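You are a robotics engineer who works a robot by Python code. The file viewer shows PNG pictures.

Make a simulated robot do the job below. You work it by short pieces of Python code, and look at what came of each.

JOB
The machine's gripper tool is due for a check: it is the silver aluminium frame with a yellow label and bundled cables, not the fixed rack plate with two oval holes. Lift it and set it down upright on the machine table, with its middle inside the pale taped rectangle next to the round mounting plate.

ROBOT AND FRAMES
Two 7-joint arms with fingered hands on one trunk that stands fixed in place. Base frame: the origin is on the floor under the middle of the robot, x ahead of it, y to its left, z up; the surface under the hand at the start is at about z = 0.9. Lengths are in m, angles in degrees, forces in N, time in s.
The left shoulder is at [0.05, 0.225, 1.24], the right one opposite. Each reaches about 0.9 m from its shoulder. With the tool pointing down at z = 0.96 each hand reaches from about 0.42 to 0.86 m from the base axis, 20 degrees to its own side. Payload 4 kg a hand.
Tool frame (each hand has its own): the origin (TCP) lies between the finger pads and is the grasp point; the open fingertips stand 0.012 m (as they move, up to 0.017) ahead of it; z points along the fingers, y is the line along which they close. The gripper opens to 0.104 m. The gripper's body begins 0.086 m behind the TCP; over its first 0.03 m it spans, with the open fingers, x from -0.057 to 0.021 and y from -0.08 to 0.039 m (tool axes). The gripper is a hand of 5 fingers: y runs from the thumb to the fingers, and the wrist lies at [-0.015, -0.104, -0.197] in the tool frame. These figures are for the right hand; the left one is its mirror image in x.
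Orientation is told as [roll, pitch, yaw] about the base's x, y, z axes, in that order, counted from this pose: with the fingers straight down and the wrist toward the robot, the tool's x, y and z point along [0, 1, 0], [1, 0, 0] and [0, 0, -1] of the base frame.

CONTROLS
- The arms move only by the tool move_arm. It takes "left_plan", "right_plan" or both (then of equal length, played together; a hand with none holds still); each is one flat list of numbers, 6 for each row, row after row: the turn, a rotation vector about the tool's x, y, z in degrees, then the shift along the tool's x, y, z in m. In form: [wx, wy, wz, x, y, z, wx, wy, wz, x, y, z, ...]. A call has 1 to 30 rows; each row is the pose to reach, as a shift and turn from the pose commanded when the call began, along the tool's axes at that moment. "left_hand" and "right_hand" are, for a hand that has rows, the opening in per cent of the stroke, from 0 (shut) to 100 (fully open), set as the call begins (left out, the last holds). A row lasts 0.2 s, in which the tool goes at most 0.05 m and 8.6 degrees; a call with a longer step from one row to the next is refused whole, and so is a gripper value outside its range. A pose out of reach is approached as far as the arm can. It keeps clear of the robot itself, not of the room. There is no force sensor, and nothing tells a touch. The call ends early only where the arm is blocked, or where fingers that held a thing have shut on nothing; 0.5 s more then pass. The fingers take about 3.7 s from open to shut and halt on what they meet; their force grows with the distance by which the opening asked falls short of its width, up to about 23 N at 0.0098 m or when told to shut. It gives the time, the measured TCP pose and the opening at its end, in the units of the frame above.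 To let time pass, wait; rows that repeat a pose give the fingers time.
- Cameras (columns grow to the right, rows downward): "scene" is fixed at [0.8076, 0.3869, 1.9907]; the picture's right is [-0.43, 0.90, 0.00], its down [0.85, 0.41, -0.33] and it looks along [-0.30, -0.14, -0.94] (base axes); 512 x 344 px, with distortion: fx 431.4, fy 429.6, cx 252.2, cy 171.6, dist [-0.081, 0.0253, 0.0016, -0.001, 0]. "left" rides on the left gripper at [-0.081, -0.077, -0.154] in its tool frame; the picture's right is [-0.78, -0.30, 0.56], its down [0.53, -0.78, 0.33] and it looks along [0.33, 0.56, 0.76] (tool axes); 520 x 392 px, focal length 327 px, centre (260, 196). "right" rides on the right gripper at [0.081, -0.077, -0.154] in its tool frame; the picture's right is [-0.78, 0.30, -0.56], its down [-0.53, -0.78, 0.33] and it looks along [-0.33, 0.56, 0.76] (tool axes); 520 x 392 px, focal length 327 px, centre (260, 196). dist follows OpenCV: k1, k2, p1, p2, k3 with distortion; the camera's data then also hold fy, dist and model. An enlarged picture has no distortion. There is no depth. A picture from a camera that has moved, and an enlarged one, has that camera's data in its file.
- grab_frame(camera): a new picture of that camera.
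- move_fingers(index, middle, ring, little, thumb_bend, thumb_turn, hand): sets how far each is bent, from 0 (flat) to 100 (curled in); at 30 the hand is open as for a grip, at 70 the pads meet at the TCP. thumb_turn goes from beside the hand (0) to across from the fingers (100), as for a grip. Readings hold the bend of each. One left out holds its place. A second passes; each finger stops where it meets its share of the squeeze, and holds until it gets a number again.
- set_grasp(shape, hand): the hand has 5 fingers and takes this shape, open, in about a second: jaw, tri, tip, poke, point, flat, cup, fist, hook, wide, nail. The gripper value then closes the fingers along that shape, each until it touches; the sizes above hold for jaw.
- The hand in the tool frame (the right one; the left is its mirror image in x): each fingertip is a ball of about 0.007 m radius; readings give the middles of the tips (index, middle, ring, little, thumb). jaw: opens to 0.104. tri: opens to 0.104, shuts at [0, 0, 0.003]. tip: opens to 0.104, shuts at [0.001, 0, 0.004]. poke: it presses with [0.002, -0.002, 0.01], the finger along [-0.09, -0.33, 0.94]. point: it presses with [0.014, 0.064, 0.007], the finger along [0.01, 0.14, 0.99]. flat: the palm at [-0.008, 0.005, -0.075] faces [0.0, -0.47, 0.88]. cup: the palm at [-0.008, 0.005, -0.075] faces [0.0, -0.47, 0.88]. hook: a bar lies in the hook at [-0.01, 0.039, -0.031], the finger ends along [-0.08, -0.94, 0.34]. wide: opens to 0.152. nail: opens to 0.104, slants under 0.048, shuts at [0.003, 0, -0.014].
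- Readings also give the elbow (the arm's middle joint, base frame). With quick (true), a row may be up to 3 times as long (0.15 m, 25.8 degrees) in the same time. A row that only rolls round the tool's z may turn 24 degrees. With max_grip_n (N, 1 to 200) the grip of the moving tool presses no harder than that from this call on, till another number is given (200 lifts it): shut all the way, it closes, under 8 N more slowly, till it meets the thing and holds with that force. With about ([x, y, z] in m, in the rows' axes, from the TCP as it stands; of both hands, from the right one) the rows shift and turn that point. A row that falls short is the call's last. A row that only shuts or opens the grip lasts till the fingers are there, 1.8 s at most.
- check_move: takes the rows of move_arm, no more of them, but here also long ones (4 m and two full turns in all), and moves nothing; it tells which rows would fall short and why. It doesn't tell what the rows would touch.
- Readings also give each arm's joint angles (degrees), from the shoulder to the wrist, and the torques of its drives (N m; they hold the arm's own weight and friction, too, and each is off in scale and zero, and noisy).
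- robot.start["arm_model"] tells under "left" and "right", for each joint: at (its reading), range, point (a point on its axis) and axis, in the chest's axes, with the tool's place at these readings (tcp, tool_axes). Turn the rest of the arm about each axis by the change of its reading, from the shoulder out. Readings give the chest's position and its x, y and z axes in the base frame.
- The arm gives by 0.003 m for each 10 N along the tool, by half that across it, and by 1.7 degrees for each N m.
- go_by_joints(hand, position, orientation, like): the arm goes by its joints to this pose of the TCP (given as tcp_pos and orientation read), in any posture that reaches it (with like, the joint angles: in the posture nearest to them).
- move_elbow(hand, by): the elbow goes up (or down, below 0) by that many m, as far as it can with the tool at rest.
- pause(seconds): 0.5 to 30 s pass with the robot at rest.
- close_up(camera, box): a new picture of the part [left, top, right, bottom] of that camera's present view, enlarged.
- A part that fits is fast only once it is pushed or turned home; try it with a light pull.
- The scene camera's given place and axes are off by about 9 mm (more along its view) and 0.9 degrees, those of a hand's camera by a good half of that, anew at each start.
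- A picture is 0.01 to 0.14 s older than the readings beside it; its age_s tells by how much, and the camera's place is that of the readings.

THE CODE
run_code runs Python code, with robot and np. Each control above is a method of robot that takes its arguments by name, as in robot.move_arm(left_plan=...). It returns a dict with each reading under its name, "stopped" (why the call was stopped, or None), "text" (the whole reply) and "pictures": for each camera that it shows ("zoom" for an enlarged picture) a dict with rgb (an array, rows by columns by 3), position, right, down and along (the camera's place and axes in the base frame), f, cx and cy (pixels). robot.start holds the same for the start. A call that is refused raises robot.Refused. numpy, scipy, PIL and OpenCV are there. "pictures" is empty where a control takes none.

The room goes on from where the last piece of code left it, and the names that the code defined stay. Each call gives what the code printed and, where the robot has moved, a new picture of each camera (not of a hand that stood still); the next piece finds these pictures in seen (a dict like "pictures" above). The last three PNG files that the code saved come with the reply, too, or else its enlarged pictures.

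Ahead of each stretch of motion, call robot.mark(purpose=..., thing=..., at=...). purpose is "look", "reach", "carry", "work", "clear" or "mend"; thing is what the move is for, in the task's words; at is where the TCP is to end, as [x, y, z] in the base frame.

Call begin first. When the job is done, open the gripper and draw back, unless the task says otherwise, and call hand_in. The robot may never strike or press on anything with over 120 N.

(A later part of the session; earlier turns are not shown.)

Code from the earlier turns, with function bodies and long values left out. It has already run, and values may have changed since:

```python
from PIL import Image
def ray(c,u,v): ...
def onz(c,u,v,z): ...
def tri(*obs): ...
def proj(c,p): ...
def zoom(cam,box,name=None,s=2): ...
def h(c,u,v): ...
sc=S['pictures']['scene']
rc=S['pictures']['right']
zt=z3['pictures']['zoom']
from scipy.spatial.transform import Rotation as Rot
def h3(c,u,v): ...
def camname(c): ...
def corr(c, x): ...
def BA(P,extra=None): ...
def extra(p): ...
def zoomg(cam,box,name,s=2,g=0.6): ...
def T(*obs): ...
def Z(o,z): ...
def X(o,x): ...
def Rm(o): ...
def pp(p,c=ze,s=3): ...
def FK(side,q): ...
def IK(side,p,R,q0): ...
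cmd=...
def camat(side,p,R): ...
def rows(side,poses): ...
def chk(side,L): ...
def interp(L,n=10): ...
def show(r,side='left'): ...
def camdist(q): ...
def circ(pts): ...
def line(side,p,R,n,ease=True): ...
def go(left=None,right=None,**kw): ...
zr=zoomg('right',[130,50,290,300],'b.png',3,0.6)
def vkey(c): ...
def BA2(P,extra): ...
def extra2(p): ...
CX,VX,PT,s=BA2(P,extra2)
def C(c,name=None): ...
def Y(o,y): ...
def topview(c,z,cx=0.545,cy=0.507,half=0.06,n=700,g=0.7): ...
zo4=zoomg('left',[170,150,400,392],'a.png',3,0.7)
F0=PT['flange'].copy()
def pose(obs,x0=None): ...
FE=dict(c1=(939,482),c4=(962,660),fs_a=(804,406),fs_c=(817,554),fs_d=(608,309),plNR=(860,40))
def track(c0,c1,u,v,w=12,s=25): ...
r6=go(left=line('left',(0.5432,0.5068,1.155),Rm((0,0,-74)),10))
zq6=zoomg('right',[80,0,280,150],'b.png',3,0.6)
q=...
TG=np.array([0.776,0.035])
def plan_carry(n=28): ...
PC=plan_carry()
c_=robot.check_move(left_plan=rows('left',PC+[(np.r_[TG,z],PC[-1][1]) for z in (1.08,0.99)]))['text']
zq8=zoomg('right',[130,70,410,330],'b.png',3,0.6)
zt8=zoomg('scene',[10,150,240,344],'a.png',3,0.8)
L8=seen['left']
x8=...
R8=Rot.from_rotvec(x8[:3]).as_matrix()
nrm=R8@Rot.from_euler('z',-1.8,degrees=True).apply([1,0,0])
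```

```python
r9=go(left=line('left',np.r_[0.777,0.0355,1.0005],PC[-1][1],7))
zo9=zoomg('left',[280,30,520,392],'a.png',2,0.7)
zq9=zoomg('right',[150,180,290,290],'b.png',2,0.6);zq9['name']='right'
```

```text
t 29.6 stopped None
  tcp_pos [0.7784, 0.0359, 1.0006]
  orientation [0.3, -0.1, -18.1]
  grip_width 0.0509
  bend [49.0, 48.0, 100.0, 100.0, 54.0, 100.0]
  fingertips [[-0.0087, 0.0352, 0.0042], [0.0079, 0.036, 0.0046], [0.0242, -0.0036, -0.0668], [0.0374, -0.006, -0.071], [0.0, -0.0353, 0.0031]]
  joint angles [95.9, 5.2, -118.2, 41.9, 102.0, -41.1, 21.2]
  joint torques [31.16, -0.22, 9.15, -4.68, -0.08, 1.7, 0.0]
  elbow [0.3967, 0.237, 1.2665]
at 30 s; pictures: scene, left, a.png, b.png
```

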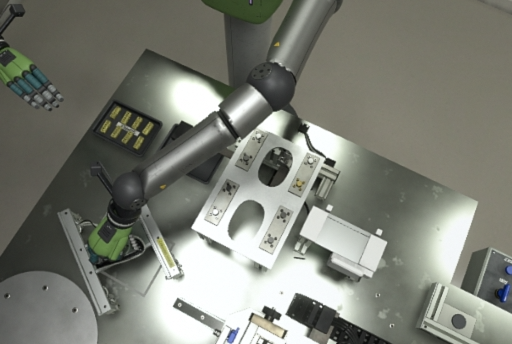

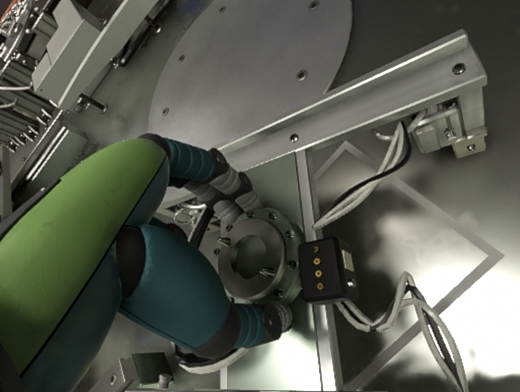

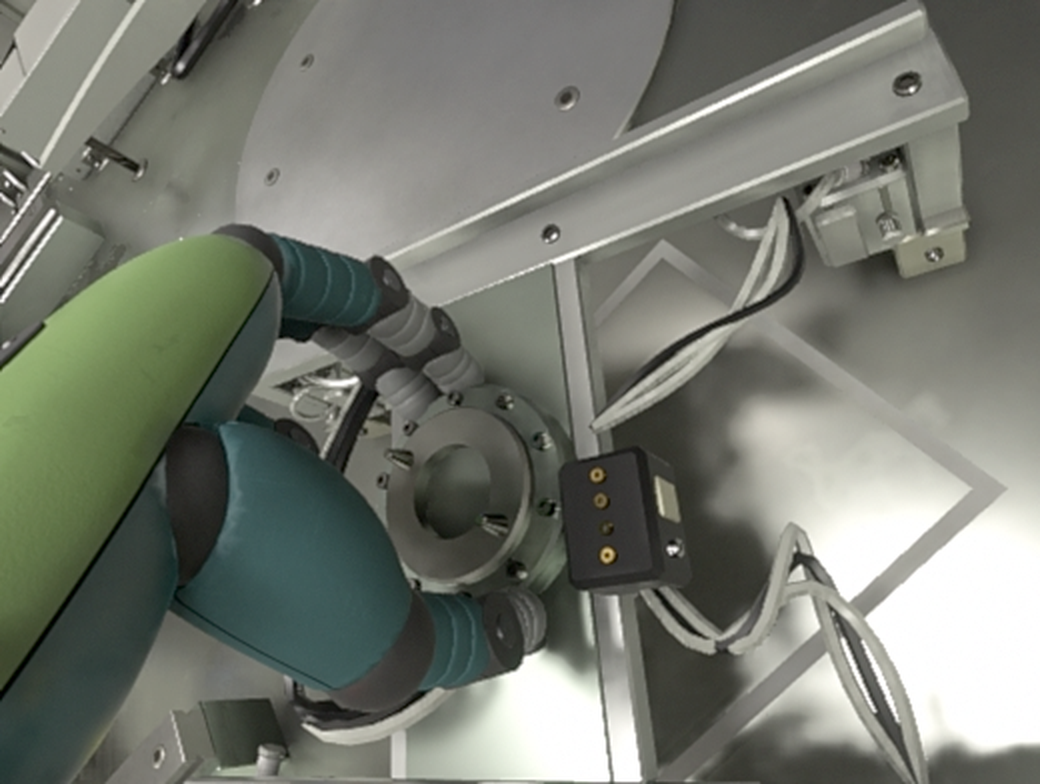

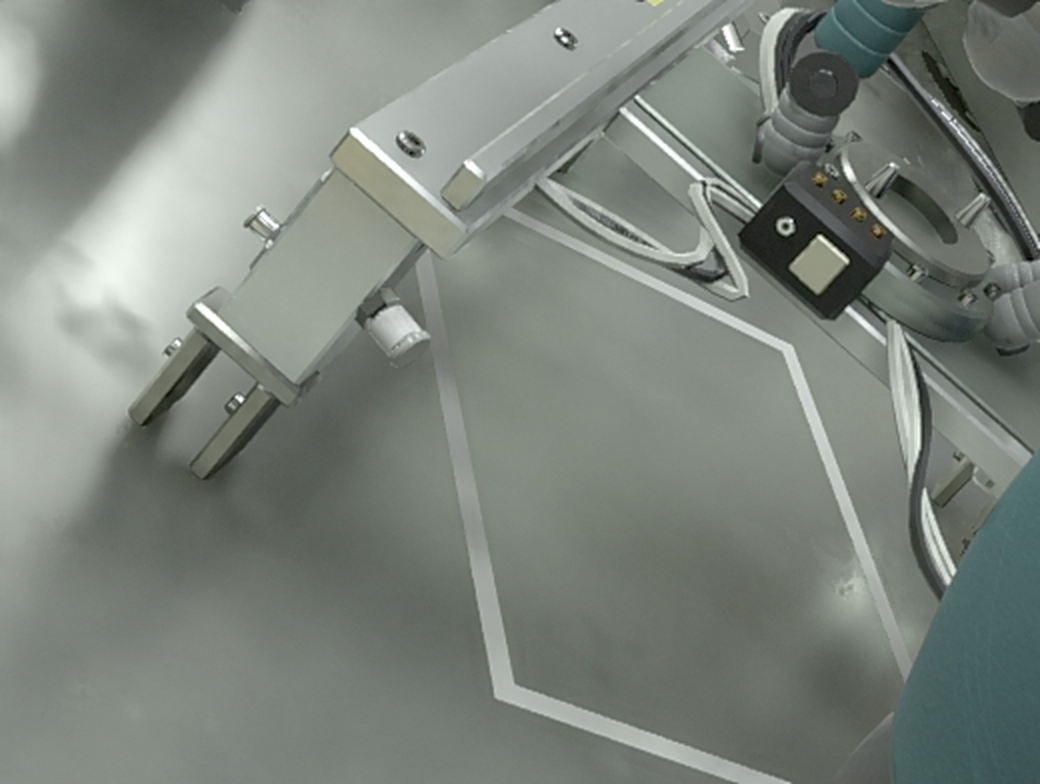

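```python
r10=go(left=line('left',np.r_[0.777,0.0355,0.9972],PC[-1][1],2))
zq10=zoomg('right',[150,180,290,290],'b.png',2,0.6);zq10['name']='right'
print([track(zq9,zq10,*h(zq9,*o)[1:],s=10) for o in [(200,470),(410,144),(785,227),(945,497)]])
```

```text
t 30.2 stopped None
  tcp_pos [0.7777, 0.0359, 1.0006]
  orientation [0.3, -0.2, -18.1]
  grip_width 0.0509
  bend [49.0, 48.0, 100.0, 100.0, 55.0, 100.0]
  fingertips [[-0.0087, 0.0352, 0.0042], [0.0079, 0.036, 0.0046], [0.0242, -0.0036, -0.0668], [0.0374, -0.006, -0.071], [0.0, -0.0353, 0.0031]]
  joint angles [95.9, 5.3, -118.3, 42.3, 101.7, -40.8, 21.5]
  joint torques [27.3, 0.43, 7.51, -3.53, -0.21, 1.19, 0.0]
  elbow [0.3969, 0.243, 1.2671]
[(-1.6, 0.6, 0.99), (-1.2, 0.2, 0.99), (-0.8, 0.2, 0.96), (-1.0, 0.6, 0.99)]
at 30 s; pictures: scene, b.png
```

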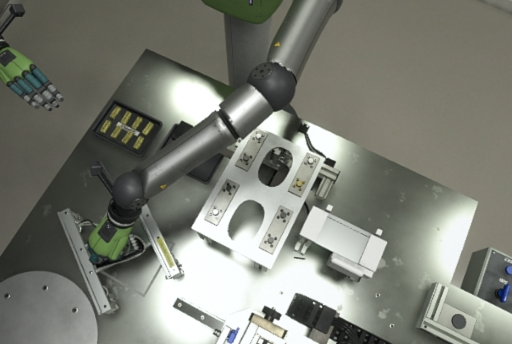

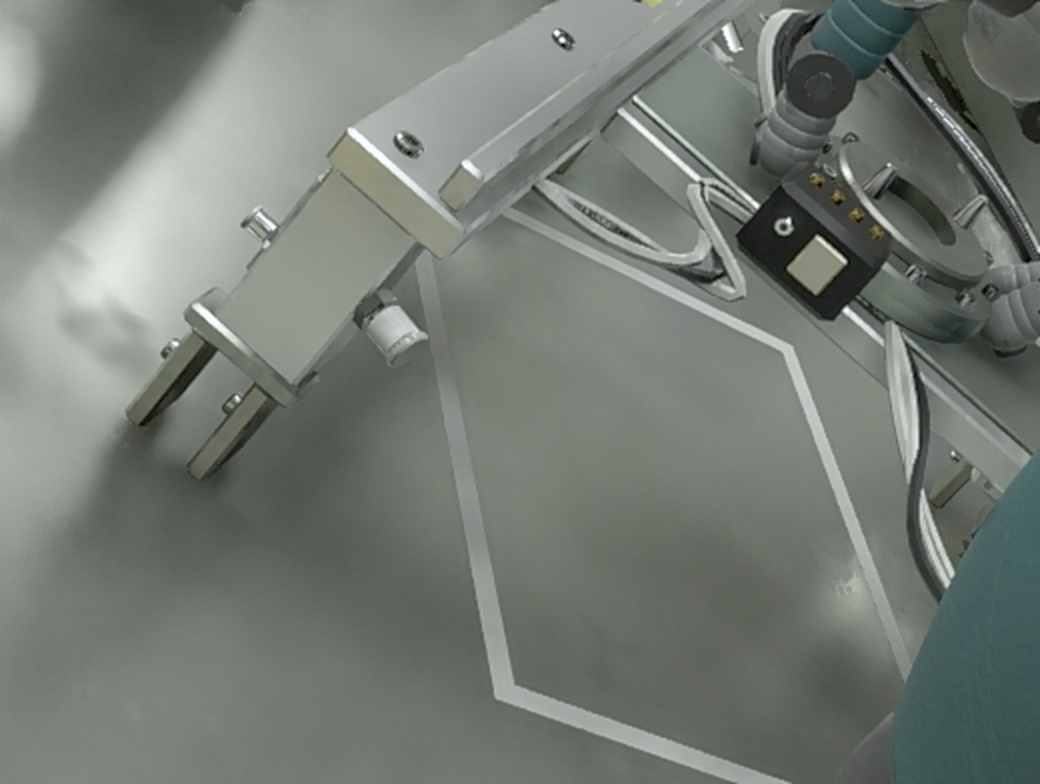

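```python
robot.mark(purpose='clear',thing="the machine's gripper tool",at=[0.62,0.17,1.2])
Rf=PC[-1][1]
r11=go(left=[(np.r_[0.777,0.0355,z],Rf) for z in (0.9975,0.9985,1.0)],left_hand=73)
if r11['left_grip_width']>0.064:
    B=np.array([[0.777,0.0355,1.0],[0.777,0.0355,1.14],[0.76,0.05,1.2],[0.62,0.17,1.2]])
    PL=[]
    for t in np.arange(1,15)/14:
        a=3*t*t-2*t**3
        PL.append(((1-a)**3*B[0]+3*a*(1-a)**2*B[1]+3*a*a*(1-a)*B[2]+a**3*B[3],Rf))
    r12=go(left=PL[:4])
    r13=go(left=PL[4:],left_hand=100)
zt13=zoomg('scene',[10,150,240,344],'a.png',3,0.8)
zq13=zoomg('right',[150,180,290,290],'b.png',2,0.6);zq13['name']='right'
print([track(zq10,zq13,*h(zq9,*o)[1:],s=10) for o in [(200,470),(410,144),(785,227),(945,497)]])
```

```text
t 32.1 stopped None
  tcp_pos [0.7751, 0.0333, 1.0002]
  orientation [0.1, -0.1, -18.4]
  grip_width 0.0792
  bend [40.0, 38.0, 95.0, 96.0, 40.0, 99.0]
  fingertips [[-0.0084, 0.0456, 0.0041], [0.0083, 0.0488, 0.0039], [0.0248, -0.0072, -0.0552], [0.0374, -0.008, -0.0619], [-0.0003, -0.0455, 0.0034]]
  joint angles [96.0, 5.4, -118.1, 42.7, 101.5, -41.0, 21.7]
  joint torques [23.91, 2.25, 5.3, -3.63, -0.55, 0.7, -0.1]
  elbow [0.3969, 0.243, 1.2671]
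t 34.0 stopped None
  tcp_pos [0.7748, 0.0386, 1.0746]
  orientation [0.2, -0.1, -18.1]
  grip_width 0.0772
  bend [40.0, 41.0, 95.0, 96.0, 40.0, 99.0]
  fingertips [[-0.0084, 0.0456, 0.0041], [0.0088, 0.0453, 0.0039], [0.0248, -0.0072, -0.0552], [0.0363, -0.0097, -0.0612], [-0.0003, -0.0455, 0.0034]]
  joint angles [102.4, 6.3, -116.7, 43.6, 104.9, -46.9, 19.8]
  joint torques [23.01, 0.2, 6.0, -2.9, -0.1, 0.68, -0.07]
  elbow [0.3923, 0.2463, 1.3071]
t 36.4 stopped None
  tcp_pos [0.6194, 0.1701, 1.1994]
  orientation [-0.2, -0.1, -18.0]
  grip_width 0.0986
  bend [30.0, 30.0, 95.0, 96.0, 34.0, 98.0]
  fingertips [[-0.0087, 0.059, 0.0036], [0.0096, 0.0588, 0.0034], [0.0248, -0.0072, -0.0552], [0.0363, -0.0097, -0.0612], [-0.0001, -0.0594, 0.0022]]
  joint angles [129.3, 39.1, -121.0, 92.3, 100.3, -53.0, 32.8]
  joint torques [16.55, -4.12, 8.51, -3.29, -0.16, 0.51, -0.11]
  elbow [0.2734, 0.4343, 1.4128]
[(1.4, 0.6, 0.89), (1.0, 1.4, 0.97), (0.6, 1.2, 0.97), (0.4, 0.6, 0.97)]
at 36 s; pictures: scene, left, a.png, b.png
```

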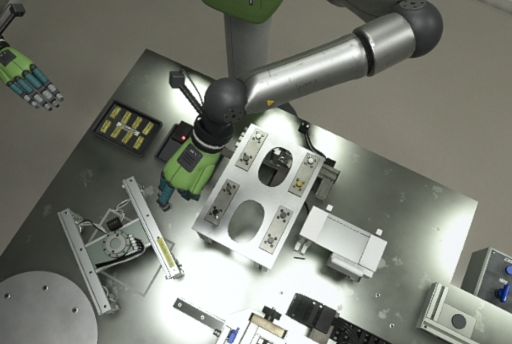

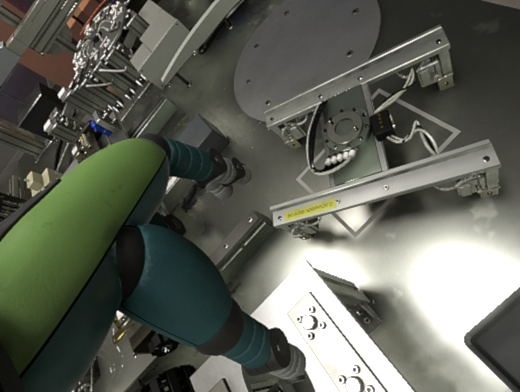

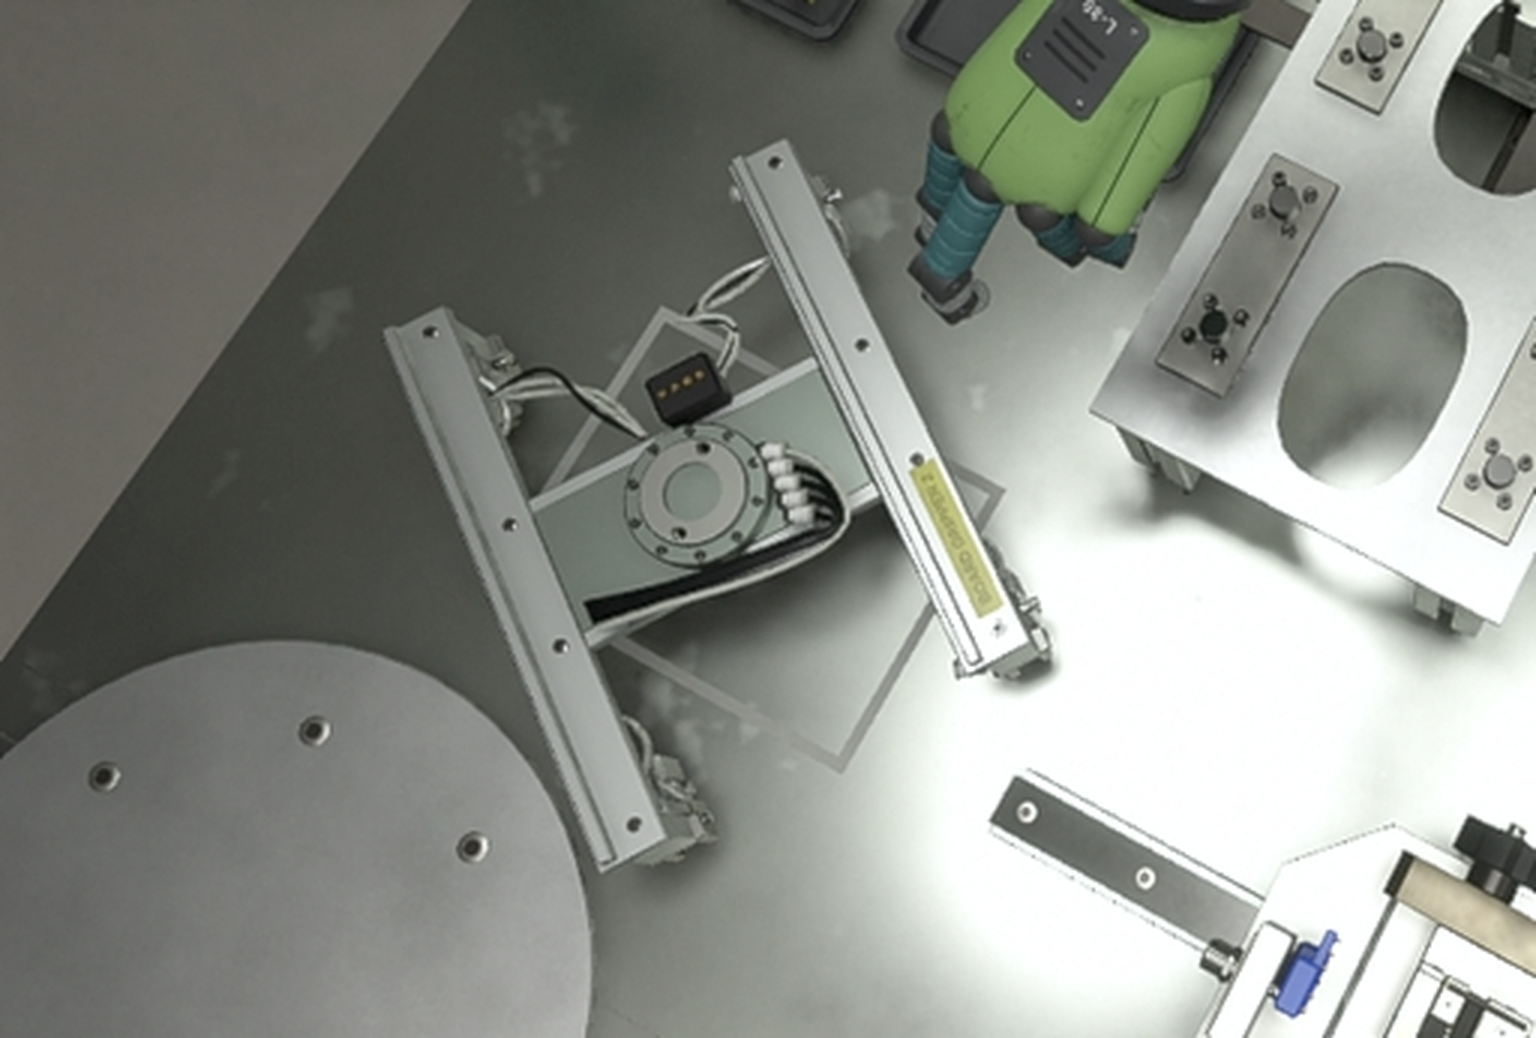

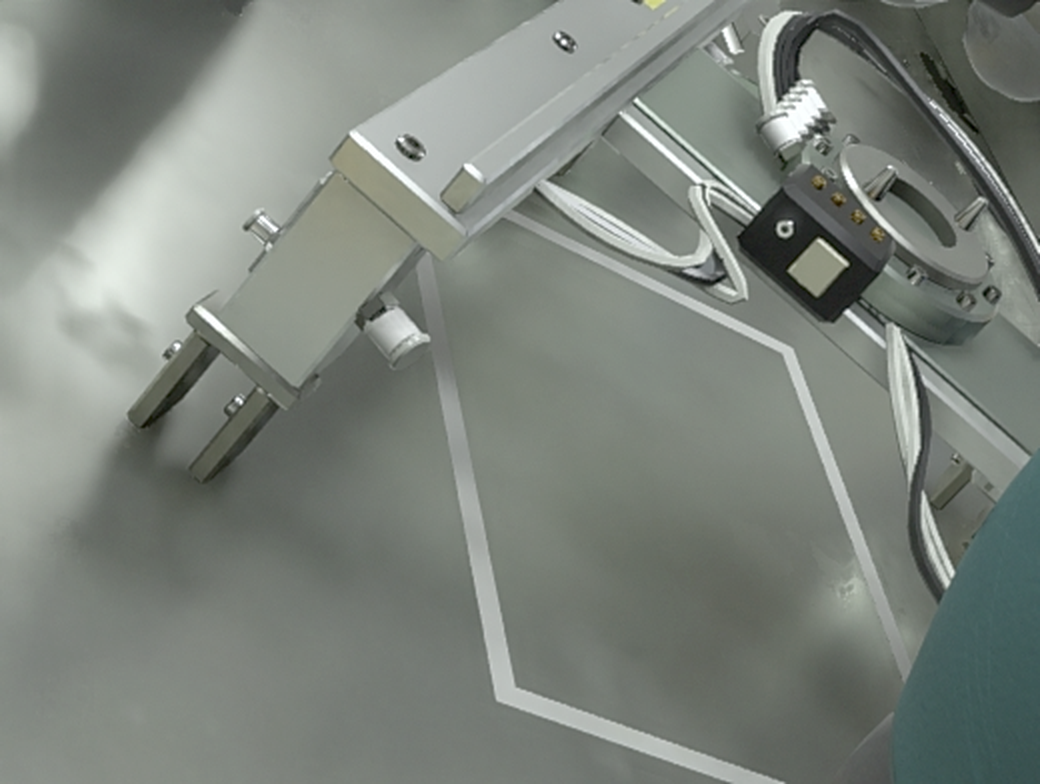

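```python
L13=seen['left']
xf=pose([(k,h3(zt13,*o)) for k,o in dict(rR_s1=(431,331),rR_s2=(510,524),rR_s3=(560,645),rR_s4=(634,824),rL_s2=(862,344),rL_s3=(917,459),rL_s4=(999,627),flange=(692,490)).items()]+[('rL_s2',h(zq13,565,41)),('pinB',h(zq13,893,170)),('rL_s2',(L13,386,187)),('rR_s1',(L13,439,42))],x8)
print('rectangle centre',np.mean([PT[k] for k in('t1','t2','t3','t4')],0))
Image.fromarray(np.vstack([sc['rgb'],seen['scene']['rgb']])).resize((1024,1376),Image.LANCZOS).save('a.png')
```

```text
flange [0.7773 0.0382 1.0054] rpy [ 0.5 -0.1 56.1] res 1.2
rectangle centre [0.78   0.0377 0.9028]
at 36 s; pictures: a.png
```

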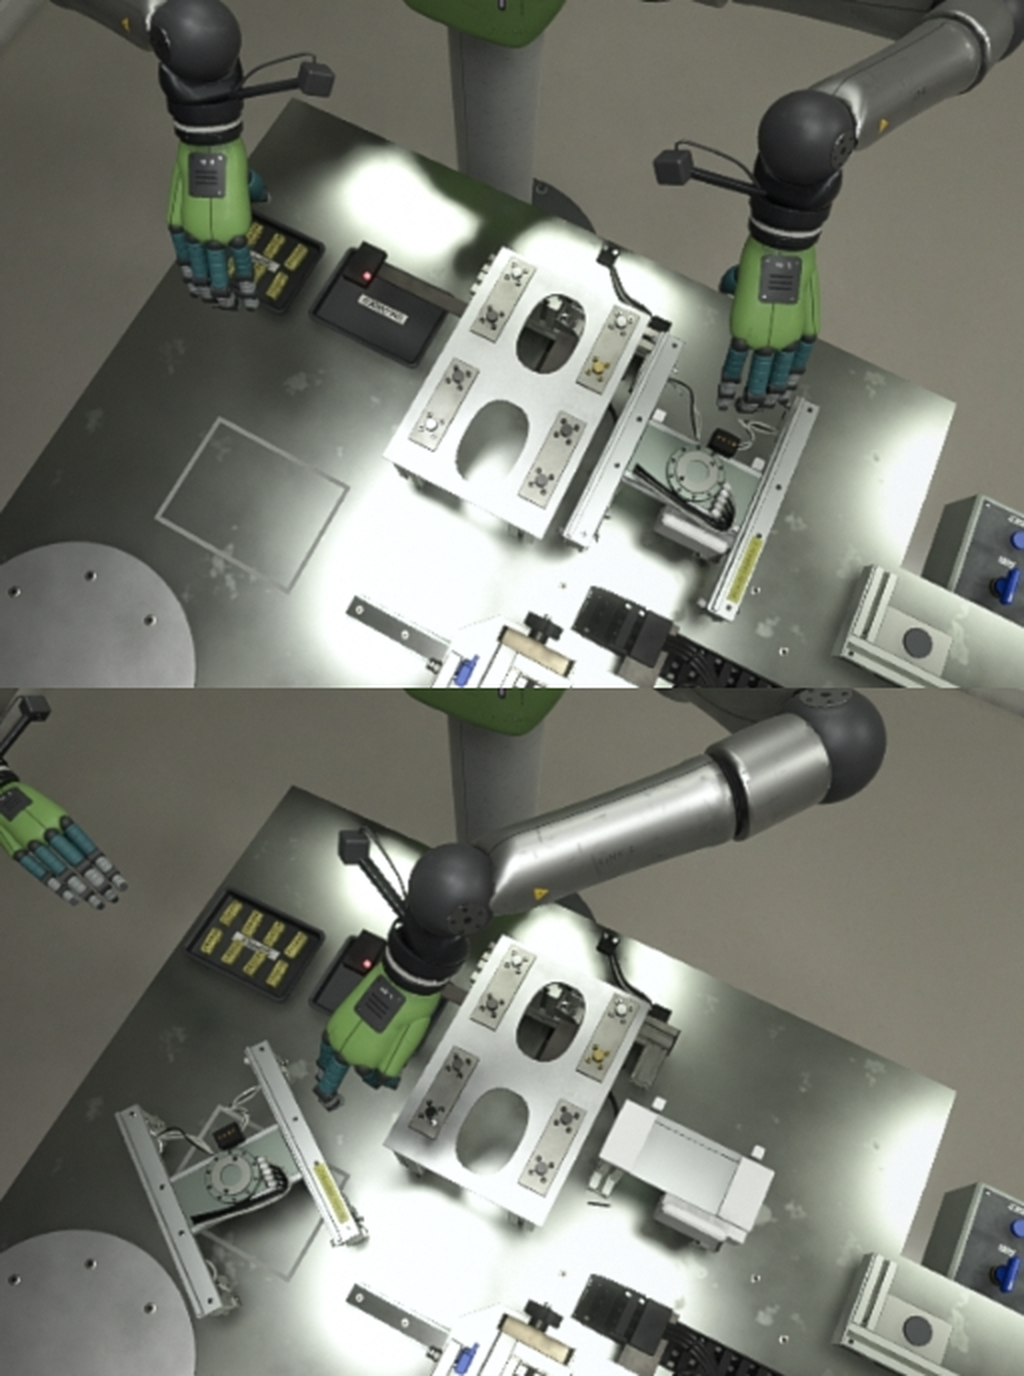

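Request:
hand_in()

```text
Handed in.
```

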